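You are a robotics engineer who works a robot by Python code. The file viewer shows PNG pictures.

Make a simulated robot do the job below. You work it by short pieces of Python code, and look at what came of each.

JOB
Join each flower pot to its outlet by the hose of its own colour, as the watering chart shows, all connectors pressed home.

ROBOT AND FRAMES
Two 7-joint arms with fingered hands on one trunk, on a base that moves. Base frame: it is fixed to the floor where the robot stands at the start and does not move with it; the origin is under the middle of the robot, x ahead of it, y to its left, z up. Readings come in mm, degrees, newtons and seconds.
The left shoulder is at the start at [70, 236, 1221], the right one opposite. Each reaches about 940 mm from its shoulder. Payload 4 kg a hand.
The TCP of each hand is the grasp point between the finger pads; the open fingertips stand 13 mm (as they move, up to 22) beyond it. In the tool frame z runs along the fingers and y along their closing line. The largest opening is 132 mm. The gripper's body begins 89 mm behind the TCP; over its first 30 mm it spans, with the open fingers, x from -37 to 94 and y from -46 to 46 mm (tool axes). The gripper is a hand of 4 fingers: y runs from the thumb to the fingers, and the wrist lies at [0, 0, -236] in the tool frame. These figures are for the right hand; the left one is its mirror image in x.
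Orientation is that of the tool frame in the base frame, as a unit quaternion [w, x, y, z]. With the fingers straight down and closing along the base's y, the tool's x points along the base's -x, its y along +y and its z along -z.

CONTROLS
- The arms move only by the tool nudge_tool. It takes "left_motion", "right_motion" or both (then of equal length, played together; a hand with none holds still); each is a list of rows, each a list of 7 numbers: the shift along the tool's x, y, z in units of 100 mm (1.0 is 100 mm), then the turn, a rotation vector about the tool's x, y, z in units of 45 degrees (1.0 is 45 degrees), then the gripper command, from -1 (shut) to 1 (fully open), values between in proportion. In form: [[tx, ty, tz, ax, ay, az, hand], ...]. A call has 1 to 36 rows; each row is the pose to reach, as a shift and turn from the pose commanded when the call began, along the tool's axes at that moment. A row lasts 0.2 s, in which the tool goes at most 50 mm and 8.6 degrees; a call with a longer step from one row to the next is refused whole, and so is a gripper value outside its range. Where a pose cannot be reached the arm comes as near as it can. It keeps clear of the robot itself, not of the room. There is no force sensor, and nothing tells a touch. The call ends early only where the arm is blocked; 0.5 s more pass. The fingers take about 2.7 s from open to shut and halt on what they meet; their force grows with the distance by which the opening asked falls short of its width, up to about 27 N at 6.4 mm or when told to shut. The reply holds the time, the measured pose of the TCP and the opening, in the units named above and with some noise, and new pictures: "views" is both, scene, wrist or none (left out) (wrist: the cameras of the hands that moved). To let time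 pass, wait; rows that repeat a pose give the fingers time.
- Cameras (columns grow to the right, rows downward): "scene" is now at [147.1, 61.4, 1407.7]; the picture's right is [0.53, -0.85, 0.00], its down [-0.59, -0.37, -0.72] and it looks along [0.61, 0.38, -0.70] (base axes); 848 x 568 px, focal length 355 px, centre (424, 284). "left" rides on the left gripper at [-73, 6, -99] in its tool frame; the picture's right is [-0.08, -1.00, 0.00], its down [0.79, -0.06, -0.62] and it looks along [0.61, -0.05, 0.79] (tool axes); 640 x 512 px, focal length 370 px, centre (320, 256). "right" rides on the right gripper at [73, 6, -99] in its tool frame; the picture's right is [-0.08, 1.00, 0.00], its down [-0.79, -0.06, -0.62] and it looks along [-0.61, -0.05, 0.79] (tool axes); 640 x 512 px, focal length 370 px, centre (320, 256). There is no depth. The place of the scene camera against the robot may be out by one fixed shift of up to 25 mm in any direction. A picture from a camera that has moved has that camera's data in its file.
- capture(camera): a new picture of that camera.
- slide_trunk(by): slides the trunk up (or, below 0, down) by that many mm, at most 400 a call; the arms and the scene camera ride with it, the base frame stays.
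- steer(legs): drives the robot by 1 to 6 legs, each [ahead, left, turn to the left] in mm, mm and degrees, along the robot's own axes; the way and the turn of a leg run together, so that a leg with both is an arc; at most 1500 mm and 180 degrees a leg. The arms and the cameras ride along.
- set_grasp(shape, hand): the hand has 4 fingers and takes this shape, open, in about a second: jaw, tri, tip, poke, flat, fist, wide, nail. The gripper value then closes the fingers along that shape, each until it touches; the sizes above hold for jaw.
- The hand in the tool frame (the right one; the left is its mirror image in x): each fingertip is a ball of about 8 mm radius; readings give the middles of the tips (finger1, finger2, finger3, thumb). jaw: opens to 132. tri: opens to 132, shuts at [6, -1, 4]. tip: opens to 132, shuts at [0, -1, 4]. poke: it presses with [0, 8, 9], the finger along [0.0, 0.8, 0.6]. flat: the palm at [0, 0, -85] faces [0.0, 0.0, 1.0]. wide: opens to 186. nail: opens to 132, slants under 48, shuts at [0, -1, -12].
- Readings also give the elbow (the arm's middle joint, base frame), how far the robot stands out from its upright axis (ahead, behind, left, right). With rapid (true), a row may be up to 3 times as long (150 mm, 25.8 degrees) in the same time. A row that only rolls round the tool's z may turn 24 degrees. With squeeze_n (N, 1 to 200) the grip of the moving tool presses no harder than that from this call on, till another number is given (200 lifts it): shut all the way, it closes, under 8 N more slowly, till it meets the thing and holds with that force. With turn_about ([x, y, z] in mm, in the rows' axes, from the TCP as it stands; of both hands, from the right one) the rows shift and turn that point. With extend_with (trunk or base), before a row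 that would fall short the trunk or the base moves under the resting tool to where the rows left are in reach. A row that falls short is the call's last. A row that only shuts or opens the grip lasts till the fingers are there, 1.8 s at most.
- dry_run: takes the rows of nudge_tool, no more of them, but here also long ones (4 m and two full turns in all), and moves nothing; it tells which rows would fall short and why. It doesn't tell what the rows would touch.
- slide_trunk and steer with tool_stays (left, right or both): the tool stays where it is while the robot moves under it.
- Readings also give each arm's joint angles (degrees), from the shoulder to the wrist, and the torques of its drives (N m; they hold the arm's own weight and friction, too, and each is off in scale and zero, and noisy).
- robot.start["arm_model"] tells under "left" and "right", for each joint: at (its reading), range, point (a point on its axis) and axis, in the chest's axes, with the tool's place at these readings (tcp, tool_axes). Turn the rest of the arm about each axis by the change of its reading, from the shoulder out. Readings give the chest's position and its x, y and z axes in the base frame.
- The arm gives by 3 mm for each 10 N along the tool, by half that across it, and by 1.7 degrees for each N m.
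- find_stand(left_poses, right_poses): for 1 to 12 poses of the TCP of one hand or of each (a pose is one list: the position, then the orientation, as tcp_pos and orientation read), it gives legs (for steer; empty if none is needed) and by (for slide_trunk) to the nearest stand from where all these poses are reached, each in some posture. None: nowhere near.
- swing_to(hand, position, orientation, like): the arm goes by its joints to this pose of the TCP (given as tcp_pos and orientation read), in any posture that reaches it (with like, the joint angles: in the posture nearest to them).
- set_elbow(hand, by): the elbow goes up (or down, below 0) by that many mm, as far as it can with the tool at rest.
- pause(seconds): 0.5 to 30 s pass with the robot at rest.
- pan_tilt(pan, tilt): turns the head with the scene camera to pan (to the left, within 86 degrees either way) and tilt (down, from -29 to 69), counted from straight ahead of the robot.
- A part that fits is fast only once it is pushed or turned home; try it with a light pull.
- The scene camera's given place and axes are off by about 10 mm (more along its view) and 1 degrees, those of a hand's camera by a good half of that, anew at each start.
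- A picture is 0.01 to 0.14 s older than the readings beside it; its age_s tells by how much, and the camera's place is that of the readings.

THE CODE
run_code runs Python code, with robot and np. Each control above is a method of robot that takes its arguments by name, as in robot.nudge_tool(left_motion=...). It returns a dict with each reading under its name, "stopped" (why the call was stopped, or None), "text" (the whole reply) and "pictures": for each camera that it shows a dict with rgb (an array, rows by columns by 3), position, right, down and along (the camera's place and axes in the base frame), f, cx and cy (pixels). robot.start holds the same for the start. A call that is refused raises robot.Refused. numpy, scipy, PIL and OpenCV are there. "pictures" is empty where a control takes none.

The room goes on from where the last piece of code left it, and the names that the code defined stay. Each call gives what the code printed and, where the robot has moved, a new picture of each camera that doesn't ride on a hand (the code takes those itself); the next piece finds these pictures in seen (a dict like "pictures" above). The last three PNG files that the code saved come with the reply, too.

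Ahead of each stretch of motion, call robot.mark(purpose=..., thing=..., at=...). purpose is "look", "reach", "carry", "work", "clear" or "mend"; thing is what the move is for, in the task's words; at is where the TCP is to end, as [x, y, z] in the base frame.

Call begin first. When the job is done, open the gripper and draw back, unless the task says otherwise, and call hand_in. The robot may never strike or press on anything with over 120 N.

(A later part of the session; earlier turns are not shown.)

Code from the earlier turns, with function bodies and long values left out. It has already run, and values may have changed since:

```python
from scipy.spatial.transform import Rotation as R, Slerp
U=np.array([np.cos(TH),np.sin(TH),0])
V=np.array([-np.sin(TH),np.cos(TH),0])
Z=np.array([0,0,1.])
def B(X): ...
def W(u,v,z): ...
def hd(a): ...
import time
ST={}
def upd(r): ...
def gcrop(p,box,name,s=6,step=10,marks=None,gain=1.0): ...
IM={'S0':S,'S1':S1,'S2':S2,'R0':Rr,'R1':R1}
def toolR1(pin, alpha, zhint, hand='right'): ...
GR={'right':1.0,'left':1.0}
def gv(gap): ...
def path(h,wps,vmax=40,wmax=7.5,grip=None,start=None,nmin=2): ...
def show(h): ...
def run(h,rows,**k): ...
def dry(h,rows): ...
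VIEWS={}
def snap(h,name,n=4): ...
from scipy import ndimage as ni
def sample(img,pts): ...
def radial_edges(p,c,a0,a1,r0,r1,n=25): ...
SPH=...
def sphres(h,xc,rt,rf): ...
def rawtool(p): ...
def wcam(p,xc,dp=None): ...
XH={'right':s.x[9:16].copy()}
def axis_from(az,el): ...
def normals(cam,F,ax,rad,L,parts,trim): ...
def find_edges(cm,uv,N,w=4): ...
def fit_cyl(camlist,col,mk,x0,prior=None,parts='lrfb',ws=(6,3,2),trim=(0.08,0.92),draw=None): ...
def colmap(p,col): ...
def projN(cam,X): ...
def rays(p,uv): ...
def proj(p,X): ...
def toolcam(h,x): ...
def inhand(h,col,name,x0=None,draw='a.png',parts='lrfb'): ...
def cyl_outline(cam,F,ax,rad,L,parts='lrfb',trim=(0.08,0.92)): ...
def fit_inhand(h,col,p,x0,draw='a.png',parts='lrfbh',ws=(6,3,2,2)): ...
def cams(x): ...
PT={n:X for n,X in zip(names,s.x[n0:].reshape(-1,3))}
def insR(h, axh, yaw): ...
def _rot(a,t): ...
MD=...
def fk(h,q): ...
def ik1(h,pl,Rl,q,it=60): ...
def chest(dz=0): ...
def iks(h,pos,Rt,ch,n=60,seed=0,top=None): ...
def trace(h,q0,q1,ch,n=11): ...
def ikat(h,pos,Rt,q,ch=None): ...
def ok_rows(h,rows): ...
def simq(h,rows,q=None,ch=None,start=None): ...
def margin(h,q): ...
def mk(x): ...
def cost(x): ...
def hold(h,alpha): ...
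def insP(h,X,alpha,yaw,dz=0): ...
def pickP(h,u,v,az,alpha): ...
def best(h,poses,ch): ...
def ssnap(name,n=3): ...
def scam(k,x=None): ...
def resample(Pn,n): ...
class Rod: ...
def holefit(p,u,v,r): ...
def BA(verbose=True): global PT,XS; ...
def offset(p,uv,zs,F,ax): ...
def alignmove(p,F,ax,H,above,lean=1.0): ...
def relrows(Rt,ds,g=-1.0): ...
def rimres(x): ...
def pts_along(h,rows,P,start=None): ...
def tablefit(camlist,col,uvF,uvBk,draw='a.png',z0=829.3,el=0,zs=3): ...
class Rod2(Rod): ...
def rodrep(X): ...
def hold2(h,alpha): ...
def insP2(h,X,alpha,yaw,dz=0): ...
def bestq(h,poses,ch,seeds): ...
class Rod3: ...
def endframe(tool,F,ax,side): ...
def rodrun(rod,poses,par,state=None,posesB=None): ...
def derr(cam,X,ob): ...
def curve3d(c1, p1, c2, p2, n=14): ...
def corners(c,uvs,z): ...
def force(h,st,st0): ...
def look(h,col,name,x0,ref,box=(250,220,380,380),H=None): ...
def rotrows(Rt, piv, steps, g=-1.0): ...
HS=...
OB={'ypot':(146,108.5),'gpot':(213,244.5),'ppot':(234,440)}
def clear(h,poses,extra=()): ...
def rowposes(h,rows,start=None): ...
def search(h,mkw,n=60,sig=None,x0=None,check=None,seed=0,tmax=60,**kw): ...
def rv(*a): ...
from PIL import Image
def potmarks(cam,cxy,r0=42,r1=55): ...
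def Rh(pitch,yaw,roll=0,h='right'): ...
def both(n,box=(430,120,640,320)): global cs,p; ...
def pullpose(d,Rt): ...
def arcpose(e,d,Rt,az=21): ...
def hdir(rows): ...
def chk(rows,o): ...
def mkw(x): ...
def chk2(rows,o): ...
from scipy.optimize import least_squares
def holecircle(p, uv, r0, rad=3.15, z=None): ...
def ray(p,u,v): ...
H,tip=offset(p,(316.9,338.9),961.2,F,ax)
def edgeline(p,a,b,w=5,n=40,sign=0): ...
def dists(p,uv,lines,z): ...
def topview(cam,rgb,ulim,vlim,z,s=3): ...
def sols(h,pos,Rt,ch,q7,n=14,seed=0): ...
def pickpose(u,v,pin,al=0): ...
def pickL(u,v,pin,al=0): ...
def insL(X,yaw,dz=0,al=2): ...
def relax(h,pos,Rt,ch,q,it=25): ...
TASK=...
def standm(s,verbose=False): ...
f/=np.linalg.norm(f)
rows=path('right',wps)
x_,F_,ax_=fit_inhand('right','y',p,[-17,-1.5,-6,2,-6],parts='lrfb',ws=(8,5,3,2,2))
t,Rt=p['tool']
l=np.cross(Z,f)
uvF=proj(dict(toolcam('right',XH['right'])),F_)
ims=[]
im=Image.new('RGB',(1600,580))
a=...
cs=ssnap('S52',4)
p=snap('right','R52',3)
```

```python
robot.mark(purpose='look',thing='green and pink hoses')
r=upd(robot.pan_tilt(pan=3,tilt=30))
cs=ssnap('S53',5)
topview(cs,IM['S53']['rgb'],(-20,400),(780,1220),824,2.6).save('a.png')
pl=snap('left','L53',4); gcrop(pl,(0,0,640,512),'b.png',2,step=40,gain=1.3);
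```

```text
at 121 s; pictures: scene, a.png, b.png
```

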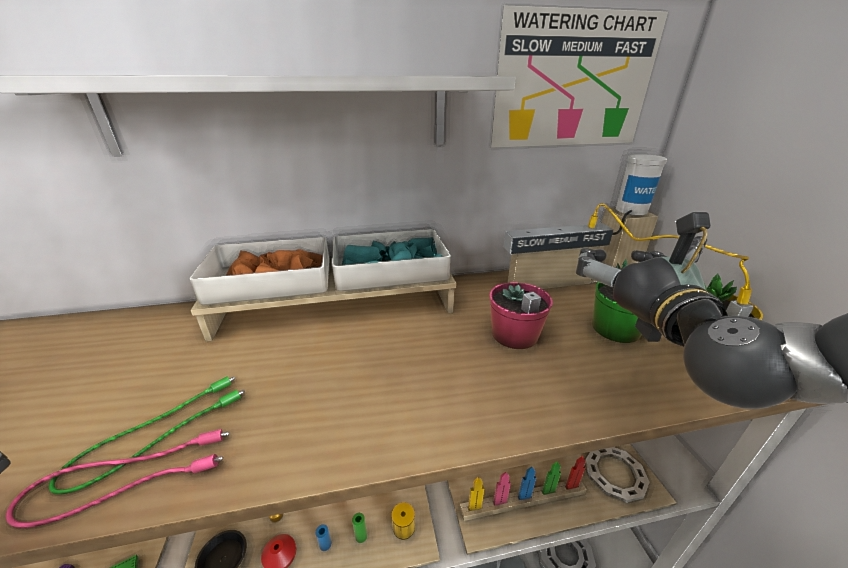

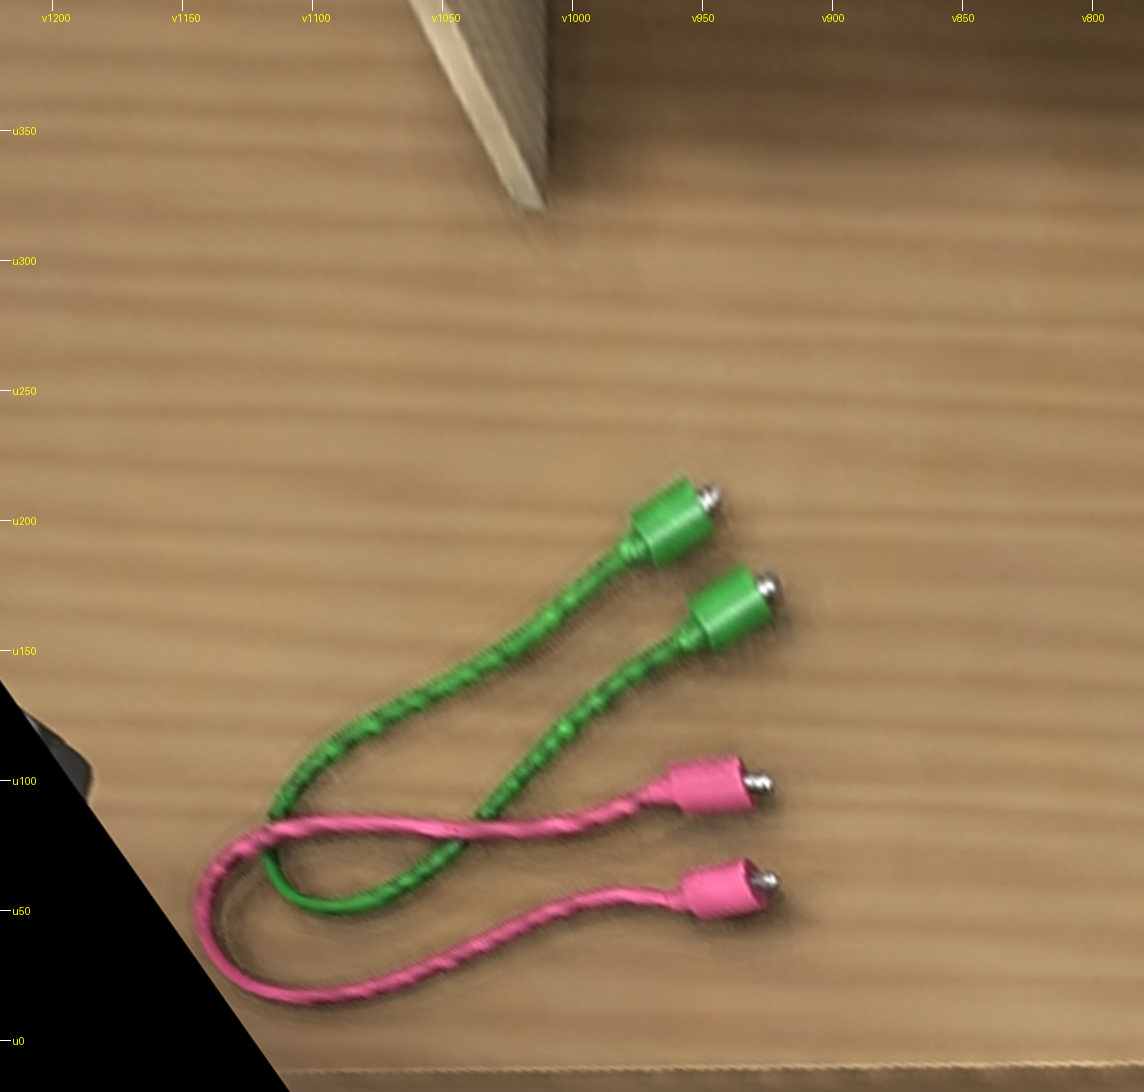

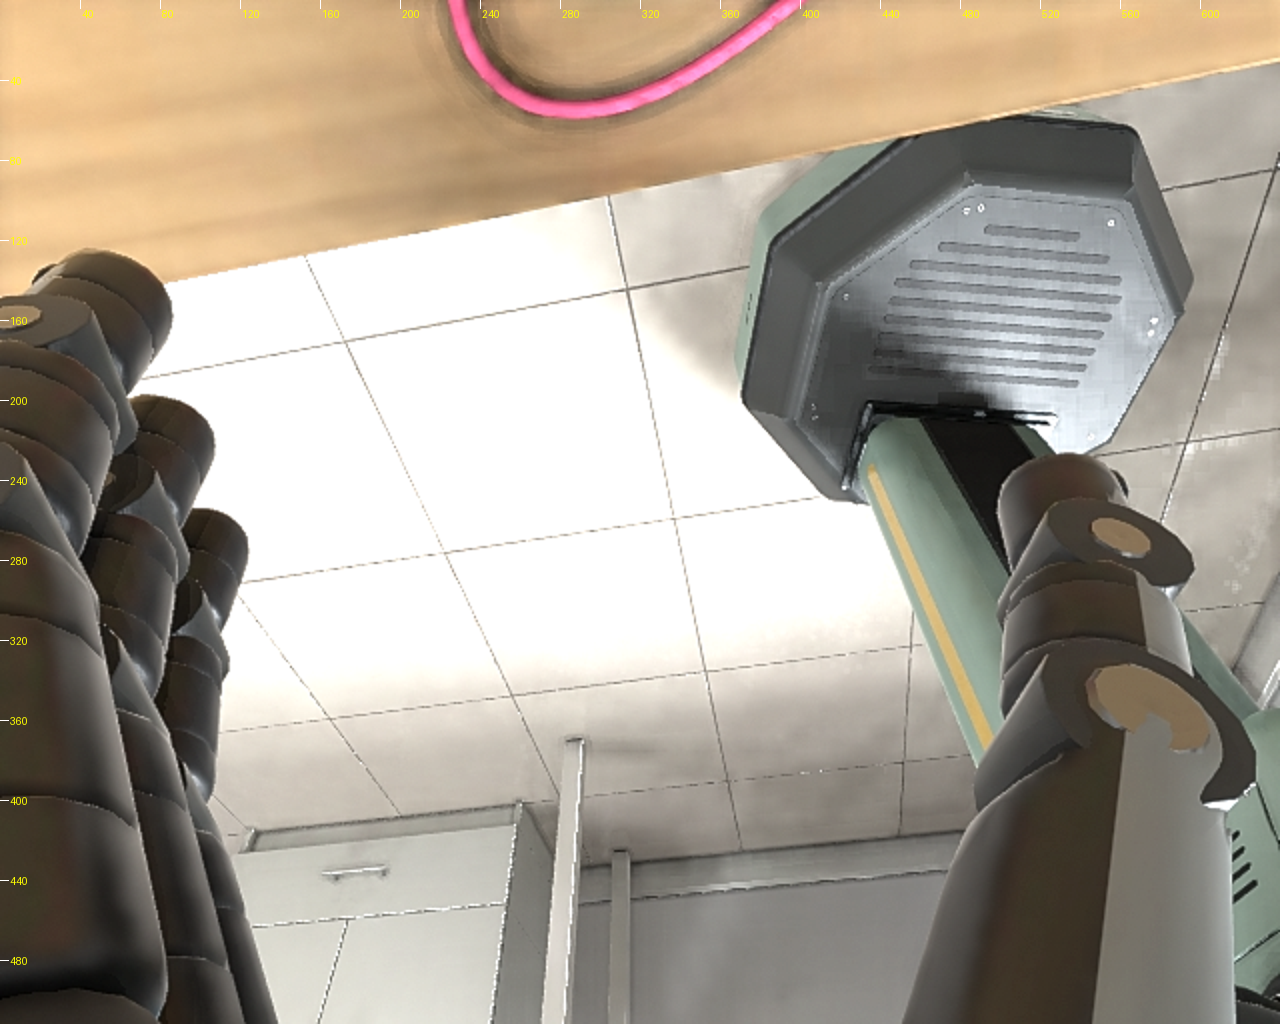

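```python
r0=sphres('right',XH['right'],0,0); k=0
for kind,uv,c_ in SPH['right']:
    print(kind,c_,round(r0[k:k+len(uv)].mean(),2),round(r0[k:k+len(uv)].std(),2)); k+=len(uv)
XH['left']=np.zeros(8); tc=toolcam('left',XH['left']); tips=ST['left_fingertips']
ms=[tuple(proj(tc,t_)) for t_ in tips]; print(ms)
gcrop(pl,(0,110,150,320),'a.png',6,gain=2,marks=ms); gcrop(pl,(480,210,600,310),'b.png',8,gain=2,marks=ms);
```

```text
t [0, -25.3, 4.2] 9.55 0.08
f [0, 23, 4.9] 8.33 0.14
t [0, -75.9, 4.3] 8.85 0.47
f [0, 74.0, 5.1] 8.29 0.27
t [0, -22.0, 4.2] 9.39 0.1
f [0, 19.6, 5.1] 7.36 0.2
[(np.float64(75.55329500361606), np.float64(157.43067277872237)), (np.float64(100.06120892064041), np.float64(224.85707323127724)), (np.float64(120.22724984652905), np.float64(275.21106160170666)), (np.float64(535.7582273088547), np.float64(253.1708967133526))]
at 121 s; pictures: a.png, b.png
```

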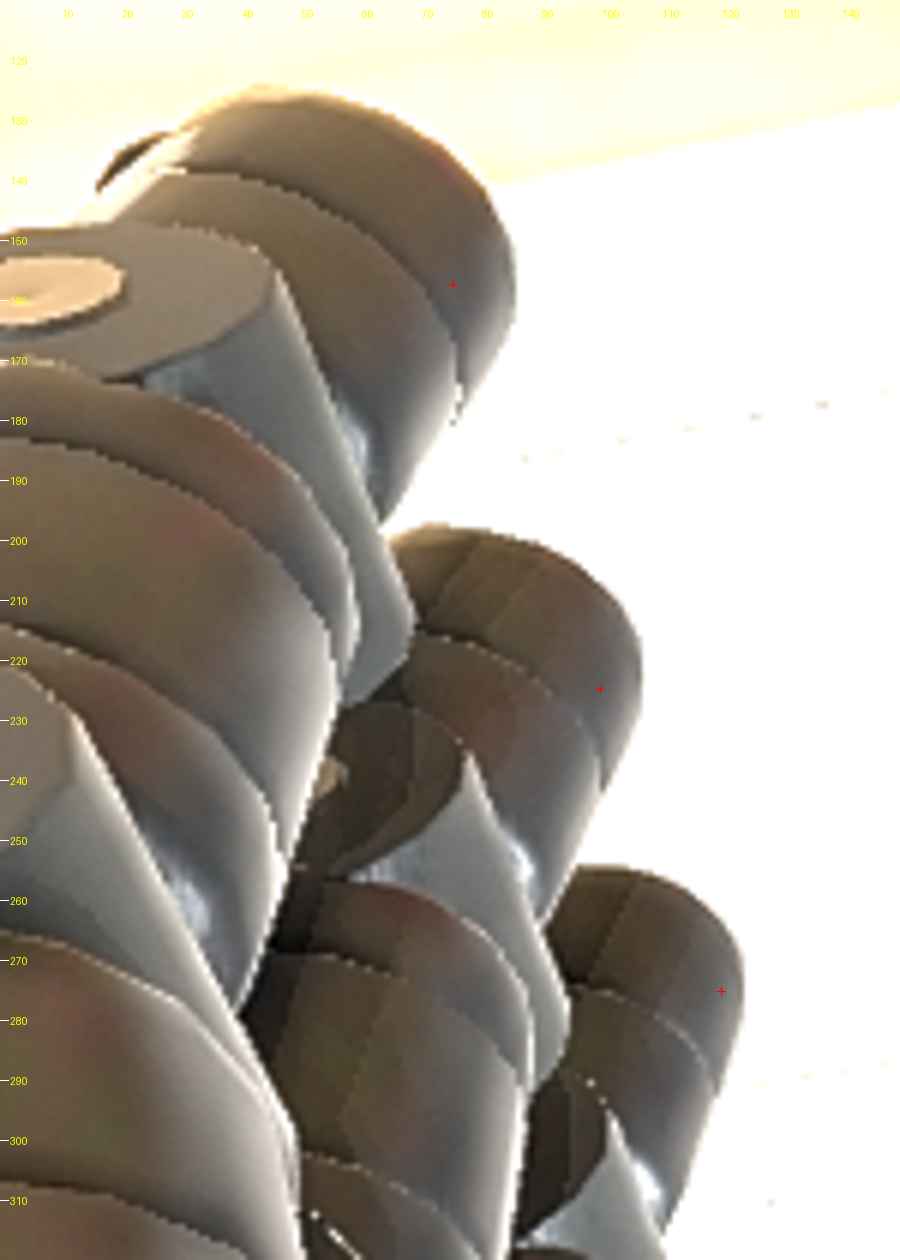

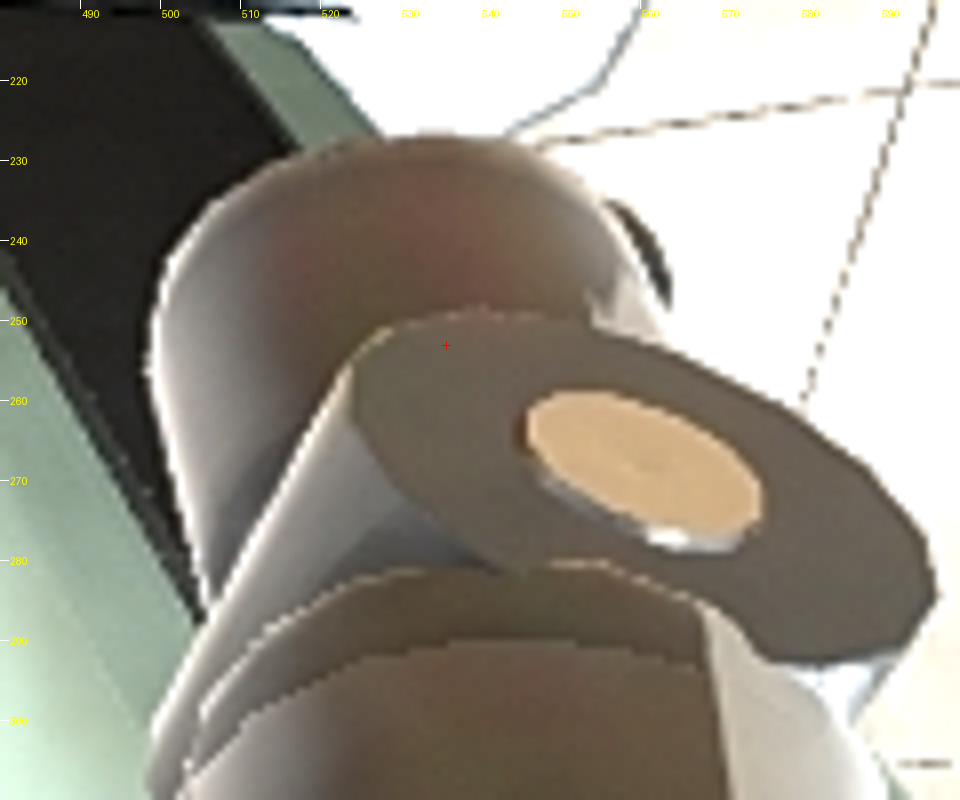

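```python
def tip_edges(p,xc,cen,rad,a0,a1,w=6,n=25):
    tc=toolcam(p['hand'],xc); d=np.array(cen,float)-tc['position']; D=np.linalg.norm(d); d/=D
    e1=tc['right']-d*(d@tc['right']); e1/=np.linalg.norm(e1); e2=np.cross(d,e1); c0=proj(tc,cen); img=p['rgb'].astype(float); out=[]
    for a in np.radians(np.linspace(a0,a1,n)):
        q=proj(tc,tc['position']+d*D+(e1*np.cos(a)+e2*np.sin(a))*rad); nn=(q-c0)/np.linalg.norm(q-c0); ts=np.arange(-w,w,.1)
        g=np.sqrt(sum(ni.gaussian_filter1d(ni.map_coordinates(img[...,k],[q[1]+nn[1]*ts-.5,q[0]+nn[0]*ts-.5],order=1),5,order=1)**2 for k in range(3))); out.append(q+nn*ts[np.argmax(g)])
    return np.array(out)
TIPL=[('L53','f',[-23,74,5],-80,10),('L53','f',[0,74,5.1],-80,10),('L53','f',[23,74,5],-85,10),('L53','t',[0,-75.9,4.3],-190,-60)]
def calL(x0,w=5,extra=None):
    x=np.array(x0,float)
    for it in range(3):
        SPH['left']=[(k,tip_edges(VIEWS[n],x,c_,9.3 if k=='t' else 8.2,a0,a1,w if it==0 else 3),c_) for n,k,c_,a0,a1 in TIPL]
        s=least_squares(lambda y:np.r_[sphres('left',np.r_[y[:6],0,0],y[6],y[7])/.6,y[:3]/[4,4,9],y[3:6]/.6,(y[6]-9.3)/.2,(y[7]-8.2)/.2,extra(np.r_[y[:6],0,0]) if extra else []],np.r_[x[:6],9.3,8.2],loss='soft_l1'); x=np.r_[s.x[:6],0,0]
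    print(s.x.round(2).tolist(),np.sqrt(np.diag(np.linalg.inv(s.jac.T@s.jac))).round(2).tolist(),'rms',round(float(np.std(sphres('left',x,s.x[6],s.x[7]))),2)); return x
XH['left']=calL([4,0,5,0,0,0,0,0],w=9)
ms=[tuple(q) for k,uv,c_ in SPH['left'] for q in uv]
gcrop(pl,(0,110,150,320),'a.png',5,gain=1.5,marks=ms); gcrop(pl,(480,210,600,310),'b.png',7,gain=2,marks=ms);
```

```text
[3.87, -0.09, 3.77, -0.01, 0.14, -0.12, 9.37, 8.16] [1.3, 1.0, 0.33, 0.45, 0.45, 0.13, 0.2, 0.19] rms 0.14
at 121 s; pictures: a.png, b.png
```

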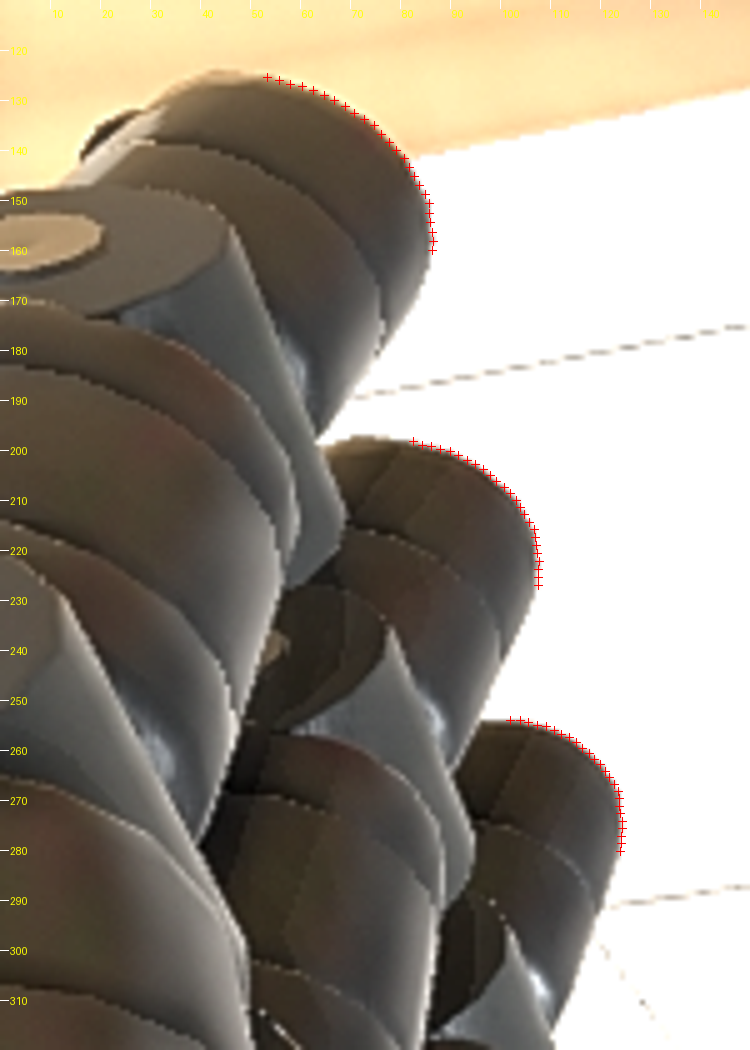

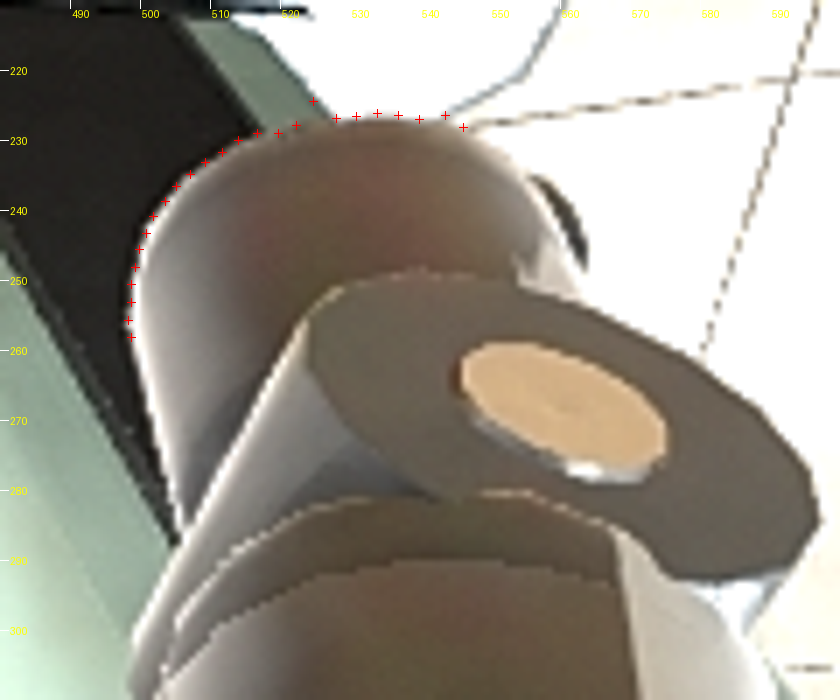

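```python
gcrop(IM['S53'],(180,365,260,480),'b.png',9);
xg2=tablefit([cs],'g',(229,381),(213,388),z0=826.6,zs=.5,draw='a.png'); xg1=tablefit([cs],'g',(238,395),(221,402),z0=826.6,zs=.5,draw='c.png')
Fg2=W(*xg2[:3]); ag2=hd(xg2[3]); G2=Fg2-ag2*14; G1=W(*xg1[:3])-hd(xg1[3])*14; print(B(G2),B(G1),np.linalg.norm(G2-G1))
yawg=xg2[3]+9; Rg=toolR1(hd(yawg),0,-Z,'left'); cg=G2-Rg[:,1]*38; tg=np.r_[cg[:2],900.]
m,qg,e=relax('left',tg,Rg,chest(),TASK['Lg2'][2]); print(m,qg.round(),e,B(tg))
q0=np.array(ST['left_joint angles']); c_,Rc=chest(); ps=[]
for s_ in np.linspace(0,1,11):
    pp_,Rm_,pts,_=fk('left',q0+(qg-q0)*s_); ps.append((c_+Rc@pp_,Rc@Rm_)); print(B(c_+Rc@pp_).round(),B(c_+Rc@pts[3]).round(),np.round((Rc@Rm_)[2,2],2))
print(clear('left',ps))
```

```text
plug face [202.93, 949.66, 826.55, -54.91, -1.84] sd [0.65, 0.39, 0.5, 1.91, 1.61] rms 0.08
plug face [170.29, 927.73, 826.58, -67.27, 9.47] sd [0.61, 0.41, 0.5, 2.69, 2.36] rms 0.11
[194.9 961.1 826.6] [164.9 940.6 826.6] 36.32247703887243
3.719802477612035 [ 136.   37. -142.   75.  -80.   39.   -6.] [ -56.4 1084.5 1214.5] [222.2 987.6 900. ]
[ -16. 1100.  987.] [-313. 1168. 1299.] -1.0
[ -11. 1132.  960.] [-332. 1227. 1239.] -0.97
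[   1. 1140.  917.] [-329. 1269. 1171.] -0.9
[  21. 1121.  870.] [-302. 1292. 1106.] -0.8
[  46. 1079.  829.] [-257. 1295. 1055.] -0.72
[  70. 1027.  800.] [-200. 1282. 1026.] -0.68
[ 93. 977. 784.] [-142. 1254. 1023.] -0.7
[115. 943. 781.] [ -91. 1217. 1046.] -0.77
[144. 932. 793.] [ -56. 1174. 1090.] -0.87
[182. 948. 828.] [ -44. 1129. 1149.] -0.96
[222. 988. 900.] [ -56. 1085. 1215.] -1.0
{'table': (-17, 15)}
at 121 s; pictures: b.png, a.png, c.png
```

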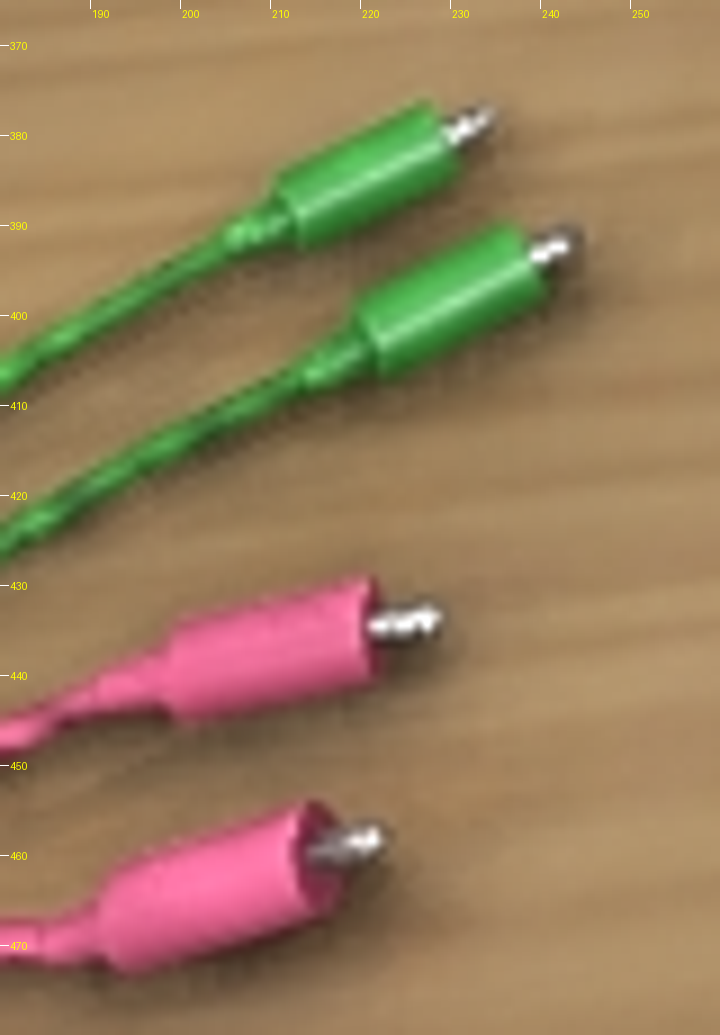

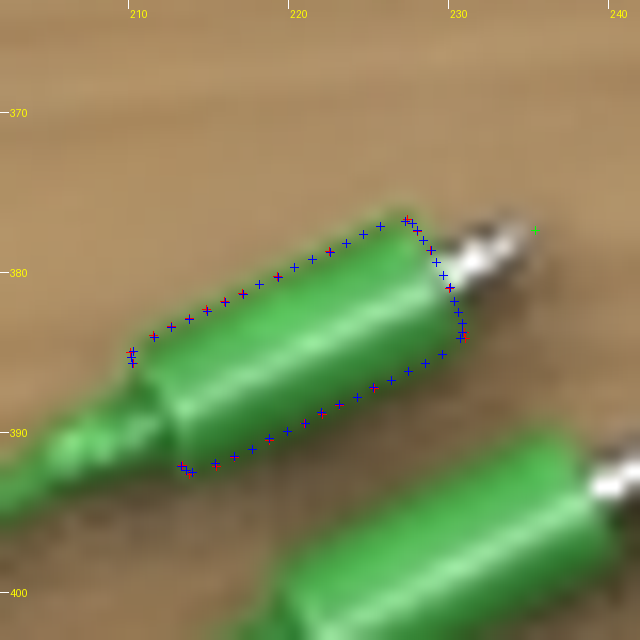

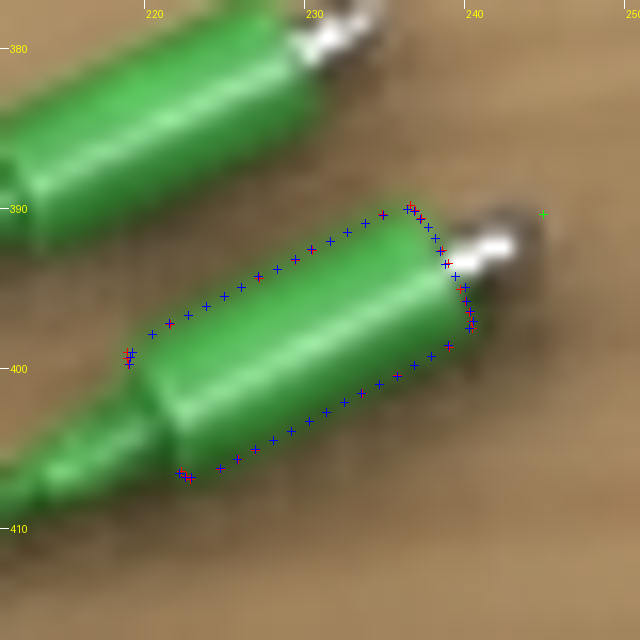

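```python
def swingsim(q1):
    ps=[];el=[]
    for s_ in np.linspace(0,1,15):
        pp_,Rm_,pts,_=fk('left',q0+(q1-q0)*s_); ps.append((c_+Rc@pp_,Rc@Rm_)); el.append(c_+Rc@pts[3])
    return ps,el
out=[]
for u_ in (60,120,170):
  for z_ in (960,1000,1050):
    for lean in (25,40,55):
      for v_ in (1000,1060):
        Rt=rv(0,-lean,0)@Rg; pos=W(u_,v_,z_); m,q,e=relax('left',pos,Rt,chest(),[120,50,-115,100,-70,10,-20])
        ps,el=swingsim(q); zs=np.array([a[0][2] for a in ps]); L_=sum(np.linalg.norm(ps[i+1][0]-ps[i][0]) for i in range(14))
        out.append((round(min(zs[0],zs[-1])-zs.min()),round(m),(u_,v_,z_,lean),q.round().tolist(),round(L_),clear('left',ps)))
for a in sorted([o for o in out if o[1]>3],key=lambda a:a[0])[:14]: print(a)
```

```text
(113, 4, (170, 1000, 960, 25), [159.0, 59.0, -137.0, 112.0, -80.0, 13.0, 13.0], 469, {'table': (8, 7)})
(115, 4, (170, 1000, 960, 40), [159.0, 69.0, -133.0, 126.0, -80.0, -5.0, 19.0], 458, {'table': (2, 7)})
at 121 s; pictures: none, as the robot has not moved
```

```python
tgh=np.r_[cg[:2],885.]
def evalvia(q1,verbose=False):
    rg=MD['left']['rg']; 
    if (q1<rg[:,0]+4).any() or (q1>rg[:,1]-4).any() or q1[1]>80: return 1e4
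    ps,el=swingsim(q1); P_=np.array([a[0] for a in ps]); dip=min(P_[0,2],P_[-1,2])-P_[:,2].min(); d=P_[-1]-P_[0]; s_=np.clip((P_-P_[0])@d/(d@d),0,1); dev=np.linalg.norm(P_-P_[0]-np.outer(s_,d),axis=1).max()
    L1=np.linalg.norm(np.diff(P_,axis=0),axis=1).sum(); L2=np.linalg.norm(tgh-P_[-1]); a2=np.degrees(R.from_matrix(ps[-1][1].T@Rg).magnitude())
    a1=sum(np.degrees(R.from_matrix(ps[i][1].T@ps[i+1][1]).magnitude()) for i in range(14))
    c=L1+L2+3*(a1+a2)+20*max(0,dip-38)+20*max(0,dev-150)+20*max(0,900-P_[:,2].min())+1.5*np.abs(q1-qg)[[0,2]].sum()
    if verbose: print('dip',dip,'dev',dev,L1,L2,a1,a2,clear('left',ps)); print([B(p_).round().tolist() for p_ in P_[::2]]); print([B(p_).round().tolist() for p_ in el[::2]])
    return c
rs=np.random.RandomState(1); best=(1e9,None); t0=time.time()
for k in range(4000):
    q1=(np.array([145,65,-105,100,-60,20,-20.])+rs.normal(0,1,7)*20) if k<800 else best[1]+rs.normal(0,1,7)*rs.choice([2,5,10])
    c=evalvia(q1)
    if c<best[0]: best=(c,q1)
    if time.time()-t0>50: break
print(k,best[0],best[1].round()); evalvia(best[1],True); qv=best[1]
pv,Rv=swingsim(qv)[0][-1]
rows=path('left',[(tgh,Rg)],start=(pv,Rv)); o=simq('left',rows,q=qv,start=(pv,Rv)); print(len(rows),[round(margin('left',a[0])) if a[1] else None for a in o],o[-1][0].round(),clear('left',rowposes('left',rows,start=(pv,Rv))))
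```

```text
3999 1074.2423503532455 [ 124.   80. -109.   90.  -62.   44.  -39.]
dip 37.73032605600474 dev 84.01431780131286 352.88847343839103 59.83055617857303 134.86689494899608 63.289643606218995 {'table': (15, 7)}
[[-16.0, 1100.0, 987.0], [-7.0, 1135.0, 977.0], [12.0, 1147.0, 952.0], [43.0, 1135.0, 924.0], [83.0, 1101.0, 905.0], [125.0, 1054.0, 901.0], [164.0, 1007.0, 913.0], [199.0, 974.0, 939.0]]
[[-313.0, 1168.0, 1299.0], [-349.0, 1226.0, 1239.0], [-359.0, 1268.0, 1169.0], [-340.0, 1292.0, 1103.0], [-300.0, 1300.0, 1053.0], [-247.0, 1295.0, 1029.0], [-194.0, 1279.0, 1034.0], [-154.0, 1259.0, 1066.0]]
11 [20, 17, 14, 11, 9, 8, 8, 7, 5, 4, 3] [ 134.   39. -139.   76.  -81.   36.   -6.] {}
at 121 s; pictures: none, as the robot has not moved
```

```python
def ev2(q1):
    c=evalvia(q1)
    if c>=1e4: return c
    ps,el=swingsim(q1); S_=HS*[-1,1,1,1]; zmin=min(((t_+S_[:,:3]@R_.T)[:,2]-S_[:,3]).min() for t_,R_ in ps); return c+20*max(0,868-zmin)
best=(ev2(qv),qv); t0=time.time()
for k in range(4000):
    q1=best[1]+rs.normal(0,1,7)*rs.choice([1,3,8]); c=ev2(q1)
    if c<best[0]: best=(c,q1)
    if time.time()-t0>50: break
print(k,best[0],best[1].round()); evalvia(best[1],True); qv=best[1]
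pv,Rv=swingsim(qv)[0][-1]
rows=path('left',[(tgh,Rg)],start=(pv,Rv)); o=simq('left',rows,q=qv,start=(pv,Rv)); print(len(rows),[round(margin('left',a[0])) if a[1] else None for a in o],o[-1][0].round(),clear('left',rowposes('left',rows,start=(pv,Rv))))
print(B(pv),[np.round([Rv[:,i]@U,Rv[:,i]@V,Rv[2,i]],2) for i in range(3)])
```

```text
3999 1159.9900694974735 [ 135.   80. -103.   95.  -78.   50.  -36.]
dip 38.15172413250809 dev 63.56498027335629 315.43279230770224 178.64626053898854 134.8261902428744 65.92003397346527 {}
[[-16.0, 1100.0, 987.0], [-15.0, 1131.0, 984.0], [-3.0, 1138.0, 967.0], [23.0, 1121.0, 952.0], [55.0, 1084.0, 949.0], [88.0, 1036.0, 964.0], [113.0, 991.0, 994.0], [131.0, 959.0, 1036.0]]
[[-313.0, 1168.0, 1299.0], [-355.0, 1227.0, 1237.0], [-366.0, 1269.0, 1164.0], [-347.0, 1293.0, 1095.0], [-303.0, 1301.0, 1047.0], [-248.0, 1295.0, 1029.0], [-198.0, 1280.0, 1043.0], [-165.0, 1261.0, 1084.0]]
11 [6, 5, 4, 4, 5, 7, 7, 6, 5, 4, 4] [ 134.   39. -140.   76.  -80.   36.   -5.] {}
[ 131.2  958.9 1036. ] [array([ 0. , -0.6,  0.8]), array([-1. , -0.1, -0. ]), array([ 0.1, -0.8, -0.6])]
at 121 s; pictures: none, as the robot has not moved
```

```python
def quat(Rm): q=R.from_matrix(Rm).as_quat(); return [float(v) for v in (q[3],q[0],q[1],q[2])]
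robot.mark(purpose='reach',thing='connector of the green hose',at=[float(v) for v in tgh])
r=upd(robot.set_grasp(shape='nail',hand='left')); GR['left']=1.0; show('left')
r=upd(robot.swing_to(hand='left',position=[float(v) for v in pv],orientation=quat(Rv),like=[float(v) for v in qv])); print(r['text'][:300]); show('left')
rows=path('left',[(tgh,Rg)],grip=gv(100)); print(len(rows),ok_rows('left',rows),clear('left',rowposes('left',rows)))
```

```text
t 121.7 stopped None tcp [ -14.5 1101.3  983.8] z [-0.002, -0.001, -1.0] gap 131.9 
 q [16.8, 143.5, -5.9, 119.8, -72.8, 51.5, -153.2] elbow [-312.2 1171.  1301. ] chest [-442.1  744.8 1023.5] 
 tips [[-23.9, 98.7, -9.3], [0.3, 73.8, 5.2], [23.4, 99.5, -8.5], [0.0, -76.0, 4.2]] 
 tau [5.54, 11.32, 4.53, -5.82, -0.18, 0.25, 0.03]
t: 127.2
left_tcp_pos: [507.3, 637.6, 1034.9]
left_orientation: [0.227, 0.747, -0.487, 0.391]
left_finger_gap: 131.9
left_shape: nail
left_fingertips: [[-22.9, 101.0, -11.9], [0.3, 73.8, 5.2], [22.8, 101.8, -11.8], [0.0, -76.0, 4.2]]
left_joint angles: [127.5, 80.1, -93.2, 94.8, -80.1, 48.4, -36.0]

t 127.2 stopped None tcp [ 131.3  958.  1034.9] z [0.105, -0.8, -0.591] gap 131.9 
 q [127.5, 80.1, -93.2, 94.8, -80.1, 48.4, -36.0] elbow [-163.1 1261.3 1076.9] chest [-441.8  745.8 1022. ] 
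 tips [[-22.9, 101.0, -11.9], [0.3, 73.8, 5.2], [22.8, 101.8, -11.8], [0.0, -76.0, 4.2]] 
 tau [12.06, -8.49, 7.88, -0.69, 0.98, 0.71, 0.09]
11 (True, 'every row is in reach') {}
at 127 s; pictures: scene
```

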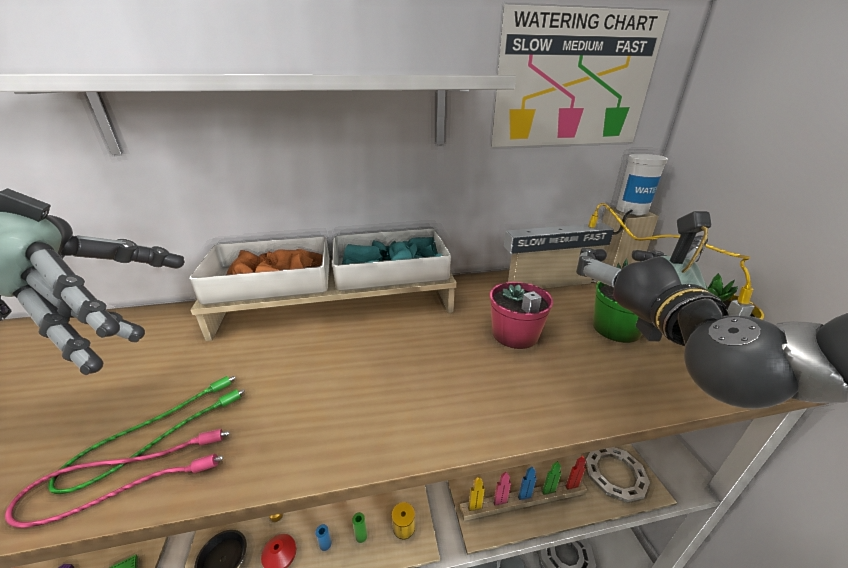

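```python
r=run('left',rows)
p=snap('left','L54',4); p['tool']=rawtool(p); c=wcam(p,XH['left'])
gcrop(p,(0,0,640,512),'b.png',2,step=40,gain=1.2,marks=[tuple(proj(c,G2)),tuple(proj(c,G1))]);
```

```text
t 130.6 stopped None tcp [221.6 989.  885. ] z [-0.001, -0.002, -1.0] gap 99.4 
 q [133.6, 39.9, -137.3, 76.7, -82.5, 34.7, -5.9] elbow [ -53.6 1101.2 1198.2] chest [-440.9  744.5 1023.1] 
 tips [[-22.7, 97.6, -9.0], [0.2, 57.9, 4.8], [23.2, 98.3, -9.0], [0.3, -60.8, 3.7]] 
 tau [19.22, -5.66, 5.87, -4.16, -0.15, 0.32, 0.01]
at 131 s; pictures: scene, b.png
```

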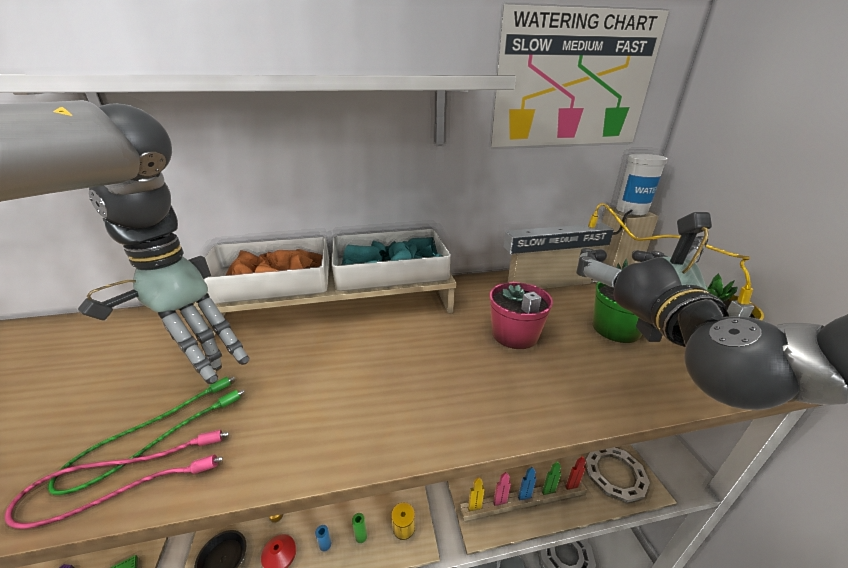

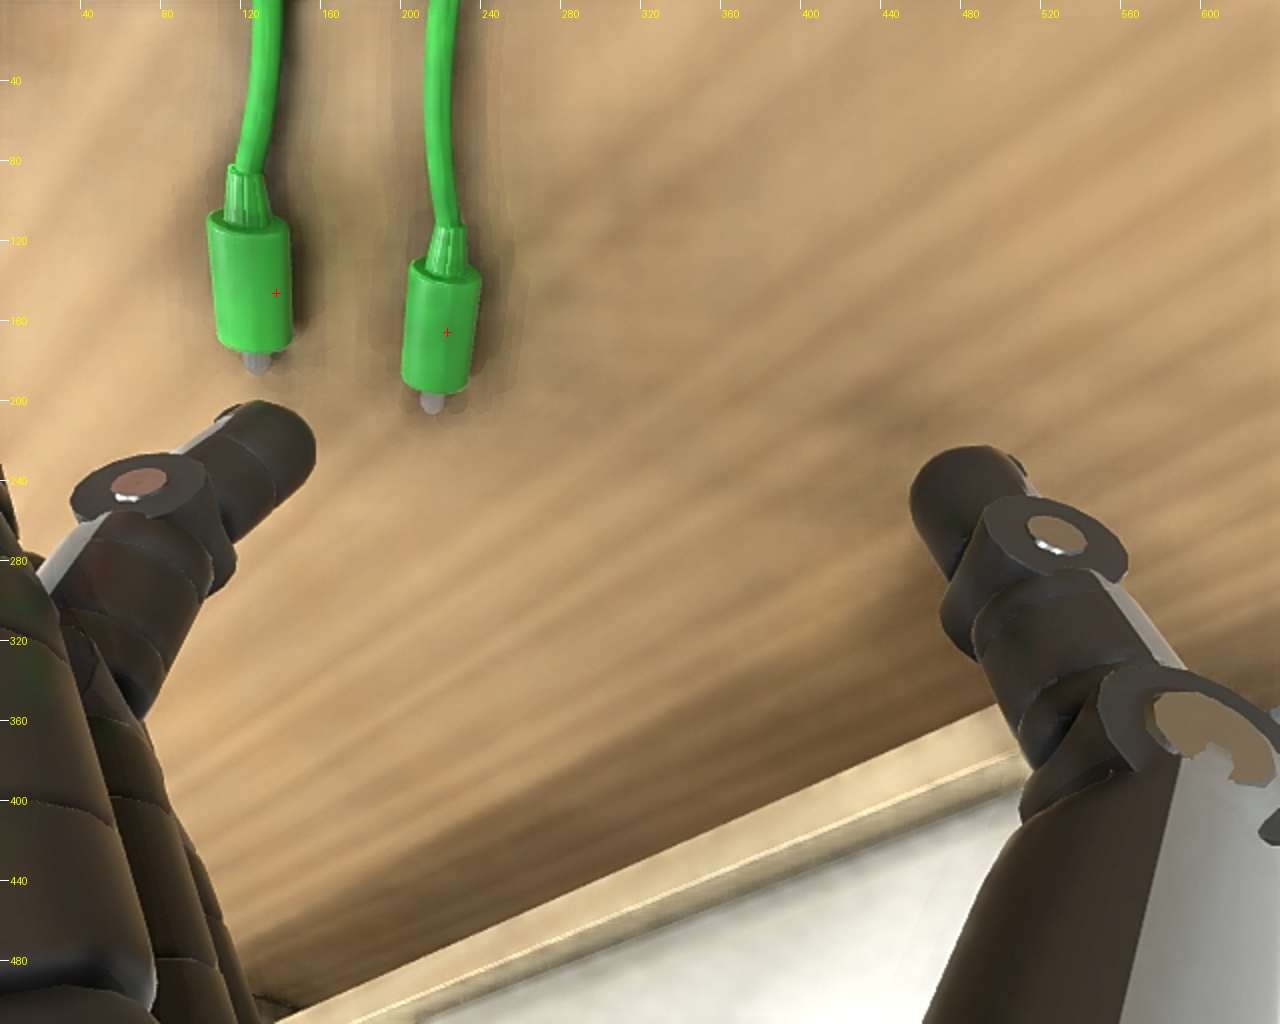

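```python
TIPL+=[('L54','f',[0,58,5],-90,20),('L54','t',[0,-60.2,4.2],-200,-60)]
XH['left']=calL(XH['left'],w=4); c=wcam(p,XH['left'])
xg2=tablefit([c],'g',(217,188),(222,135),z0=826.6,zs=2,draw='a.png'); xg1=tablefit([c],'g',(127,168),(124,110),z0=826.6,zs=2,draw='c.png')
G2=W(*xg2[:3])-hd(xg2[3])*14; G1=W(*xg1[:3])-hd(xg1[3])*14; t,Rt=p['tool']
print(B(G2),B(G1),Rt.T@(G2-t),Rt.T@(G1-t))
```

```text
[2.69, -0.74, 3.74, -0.3, 0.54, -0.09, 9.47, 8.22] [1.14, 1.02, 0.31, 0.46, 0.4, 0.12, 0.22, 0.18] rms 0.18
plug face [199.61, 951.92, 828.92, -57.09, -5.02] sd [0.15, 0.31, 0.41, 0.37, 1.61] rms 0.16
plug face [167.43, 930.22, 828.91, -58.14, -4.66] sd [0.11, 0.32, 0.37, 0.67, 1.52] rms 0.17
[192.  963.7 828.9] [160.  942.1 828.9] [-2.1 38.9 55.9] [-8.8 76.9 56. ]
at 131 s; pictures: a.png, c.png
```

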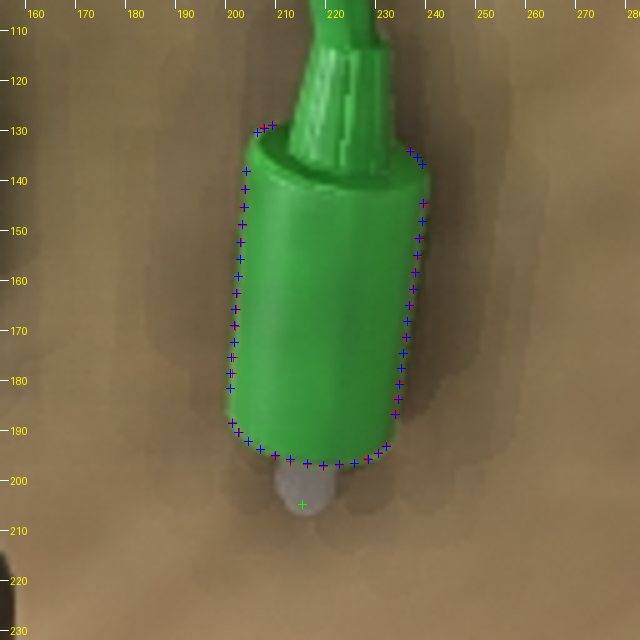

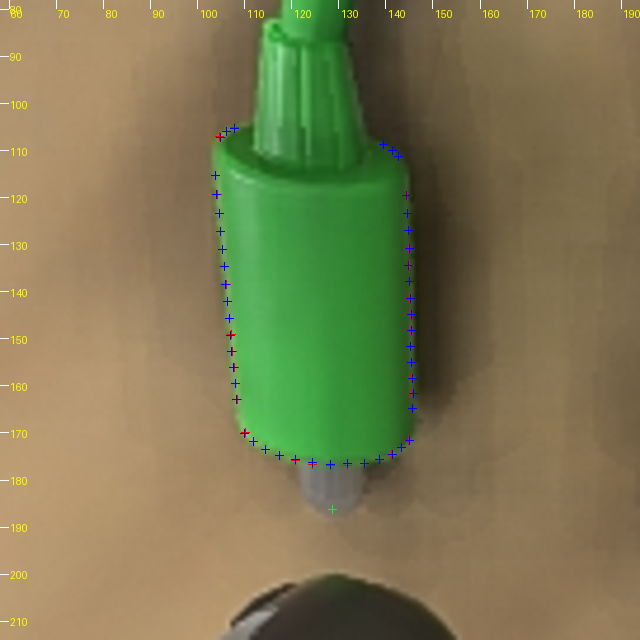

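```python
dz=835.8-t[2]; d=Z*dz+Rt[:,0]*(-1.5)+Rt[:,1]*0.3
rows=relrows(Rt,[d*.2,d*.5,d*.78,d*.94,d],g=GR['left']); rows+=[rows[-1][:6]+[gv(g_)] for g_ in (92,82,73,66)]
robot.mark(purpose='reach',thing='connector of the green hose',at=[float(v) for v in t+d])
r=run('left',rows,squeeze_n=8)
p=snap('left','L55',3); p['tool']=rawtool(p); c=wcam(p,XH['left'])
gcrop(p,(0,0,640,512),'b.png',2,step=40,gain=1.2); print(force('left',ST,VIEWS['L54']['st']))
```

```text
t 134.8 stopped None tcp [219.9 989.6 836.6] z [-0.001, -0.002, -1.0] gap 66.5 
 q [129.3, 43.0, -135.9, 80.4, -78.2, 30.0, -2.2] elbow [ -46.3 1114.  1178.3] chest [-441.   744.4 1023.1] 
 tips [[-23.4, 101.0, -11.0], [0.7, 38.1, 0.5], [23.4, 99.6, -9.3], [0.7, -42.6, 0.8]] 
 tau [19.73, -5.67, 6.51, -3.79, -0.21, 0.29, 0.05]
[ 0.2  0.  -1.2]
at 135 s; pictures: scene, b.png
```

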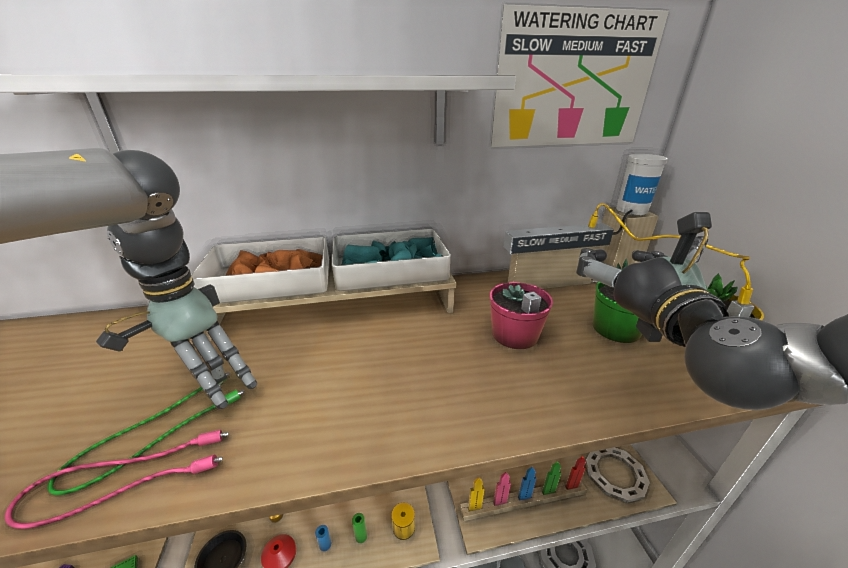

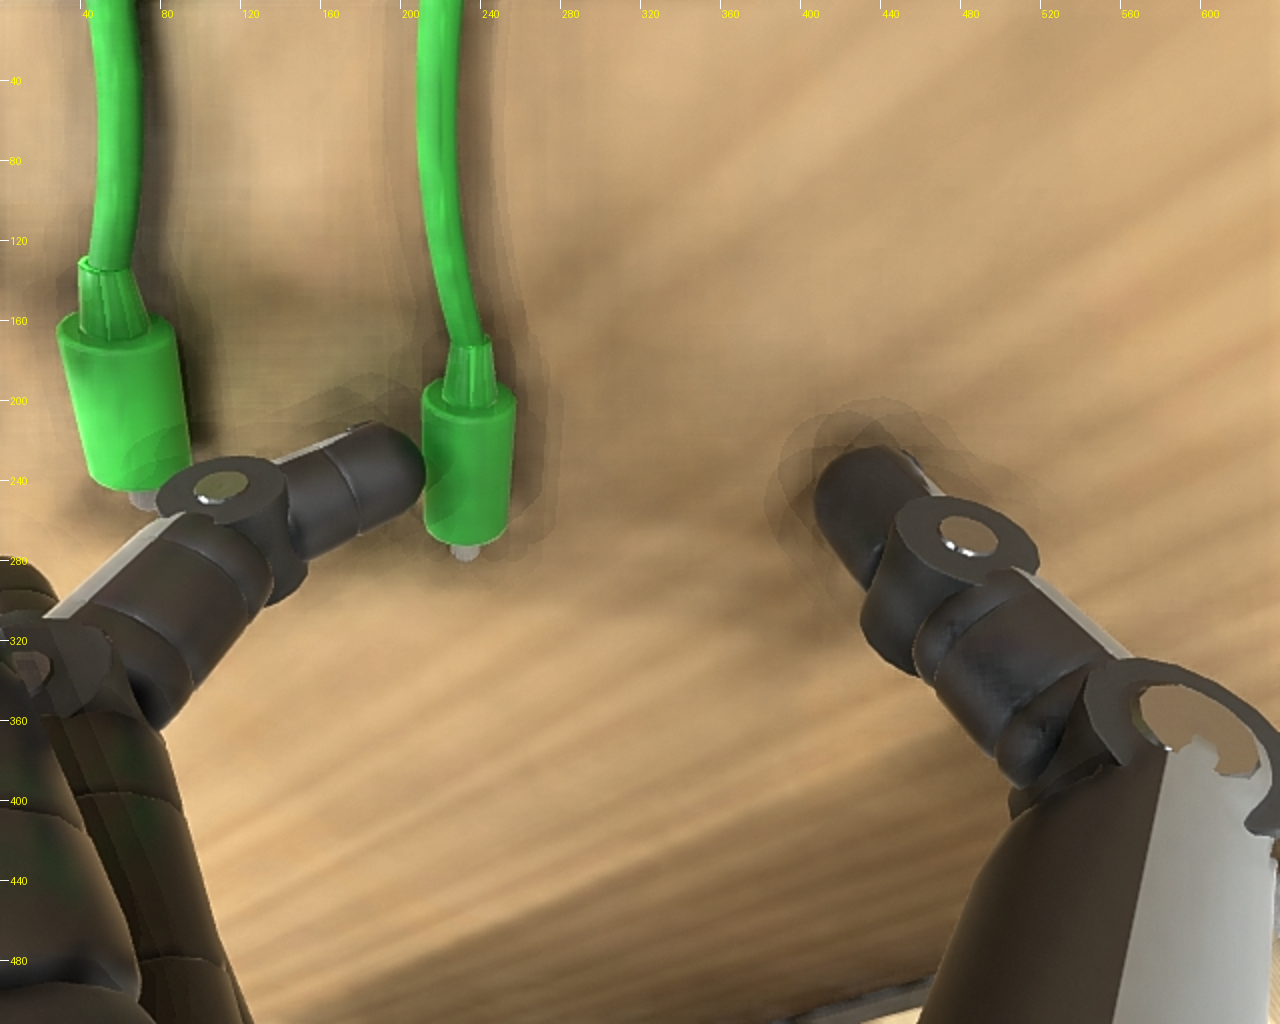

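```python
xi,F,ax=fit_inhand('left','g',p,[13,24,8,0,7],parts='lrfb',ws=(10,8,5,3,2))
x1,F1,a1=fit_inhand('left','g',p,[7,75,8,0,11],parts='lrb',ws=(10,8,5,3,2),draw='c.png')
t,Rt=p['tool']; print(B(t+Rt@F),B(t))
```

```text
in hand: F,alpha,beta [13.32, 26.08, 7.87, 3.61, 4.96] sd [0.27, 0.07, 0.24, 0.96, 0.24] rms 0.27 | pinch 16.9 behind face, axis offset [-3.46, 26.12, 18.81] pin tip [23.27, 26.94, 8.5]
code22:3: RuntimeWarning: invalid value encountered in arccos
  w=cam['position']-F; w=w-ax*(w@ax); dist=np.linalg.norm(w); e1=w/dist; e2=np.cross(ax,e1); th=np.arccos(rad/dist); out=[];lab=[]
in hand: F,alpha,beta [-25.42, 53.77, -17.99, 55.2, 24.43] sd [0.18, 0.19, 0.35, 0.36, 0.28] rms 0.79 | pinch 5.2 behind face, axis offset [-28.11, 53.13, -9.86] pin tip [-20.23, 57.9, -10.52]
[210.2 961.9 828.8] [219.8 989.6 836.6]
at 135 s; pictures: a.png, c.png
```

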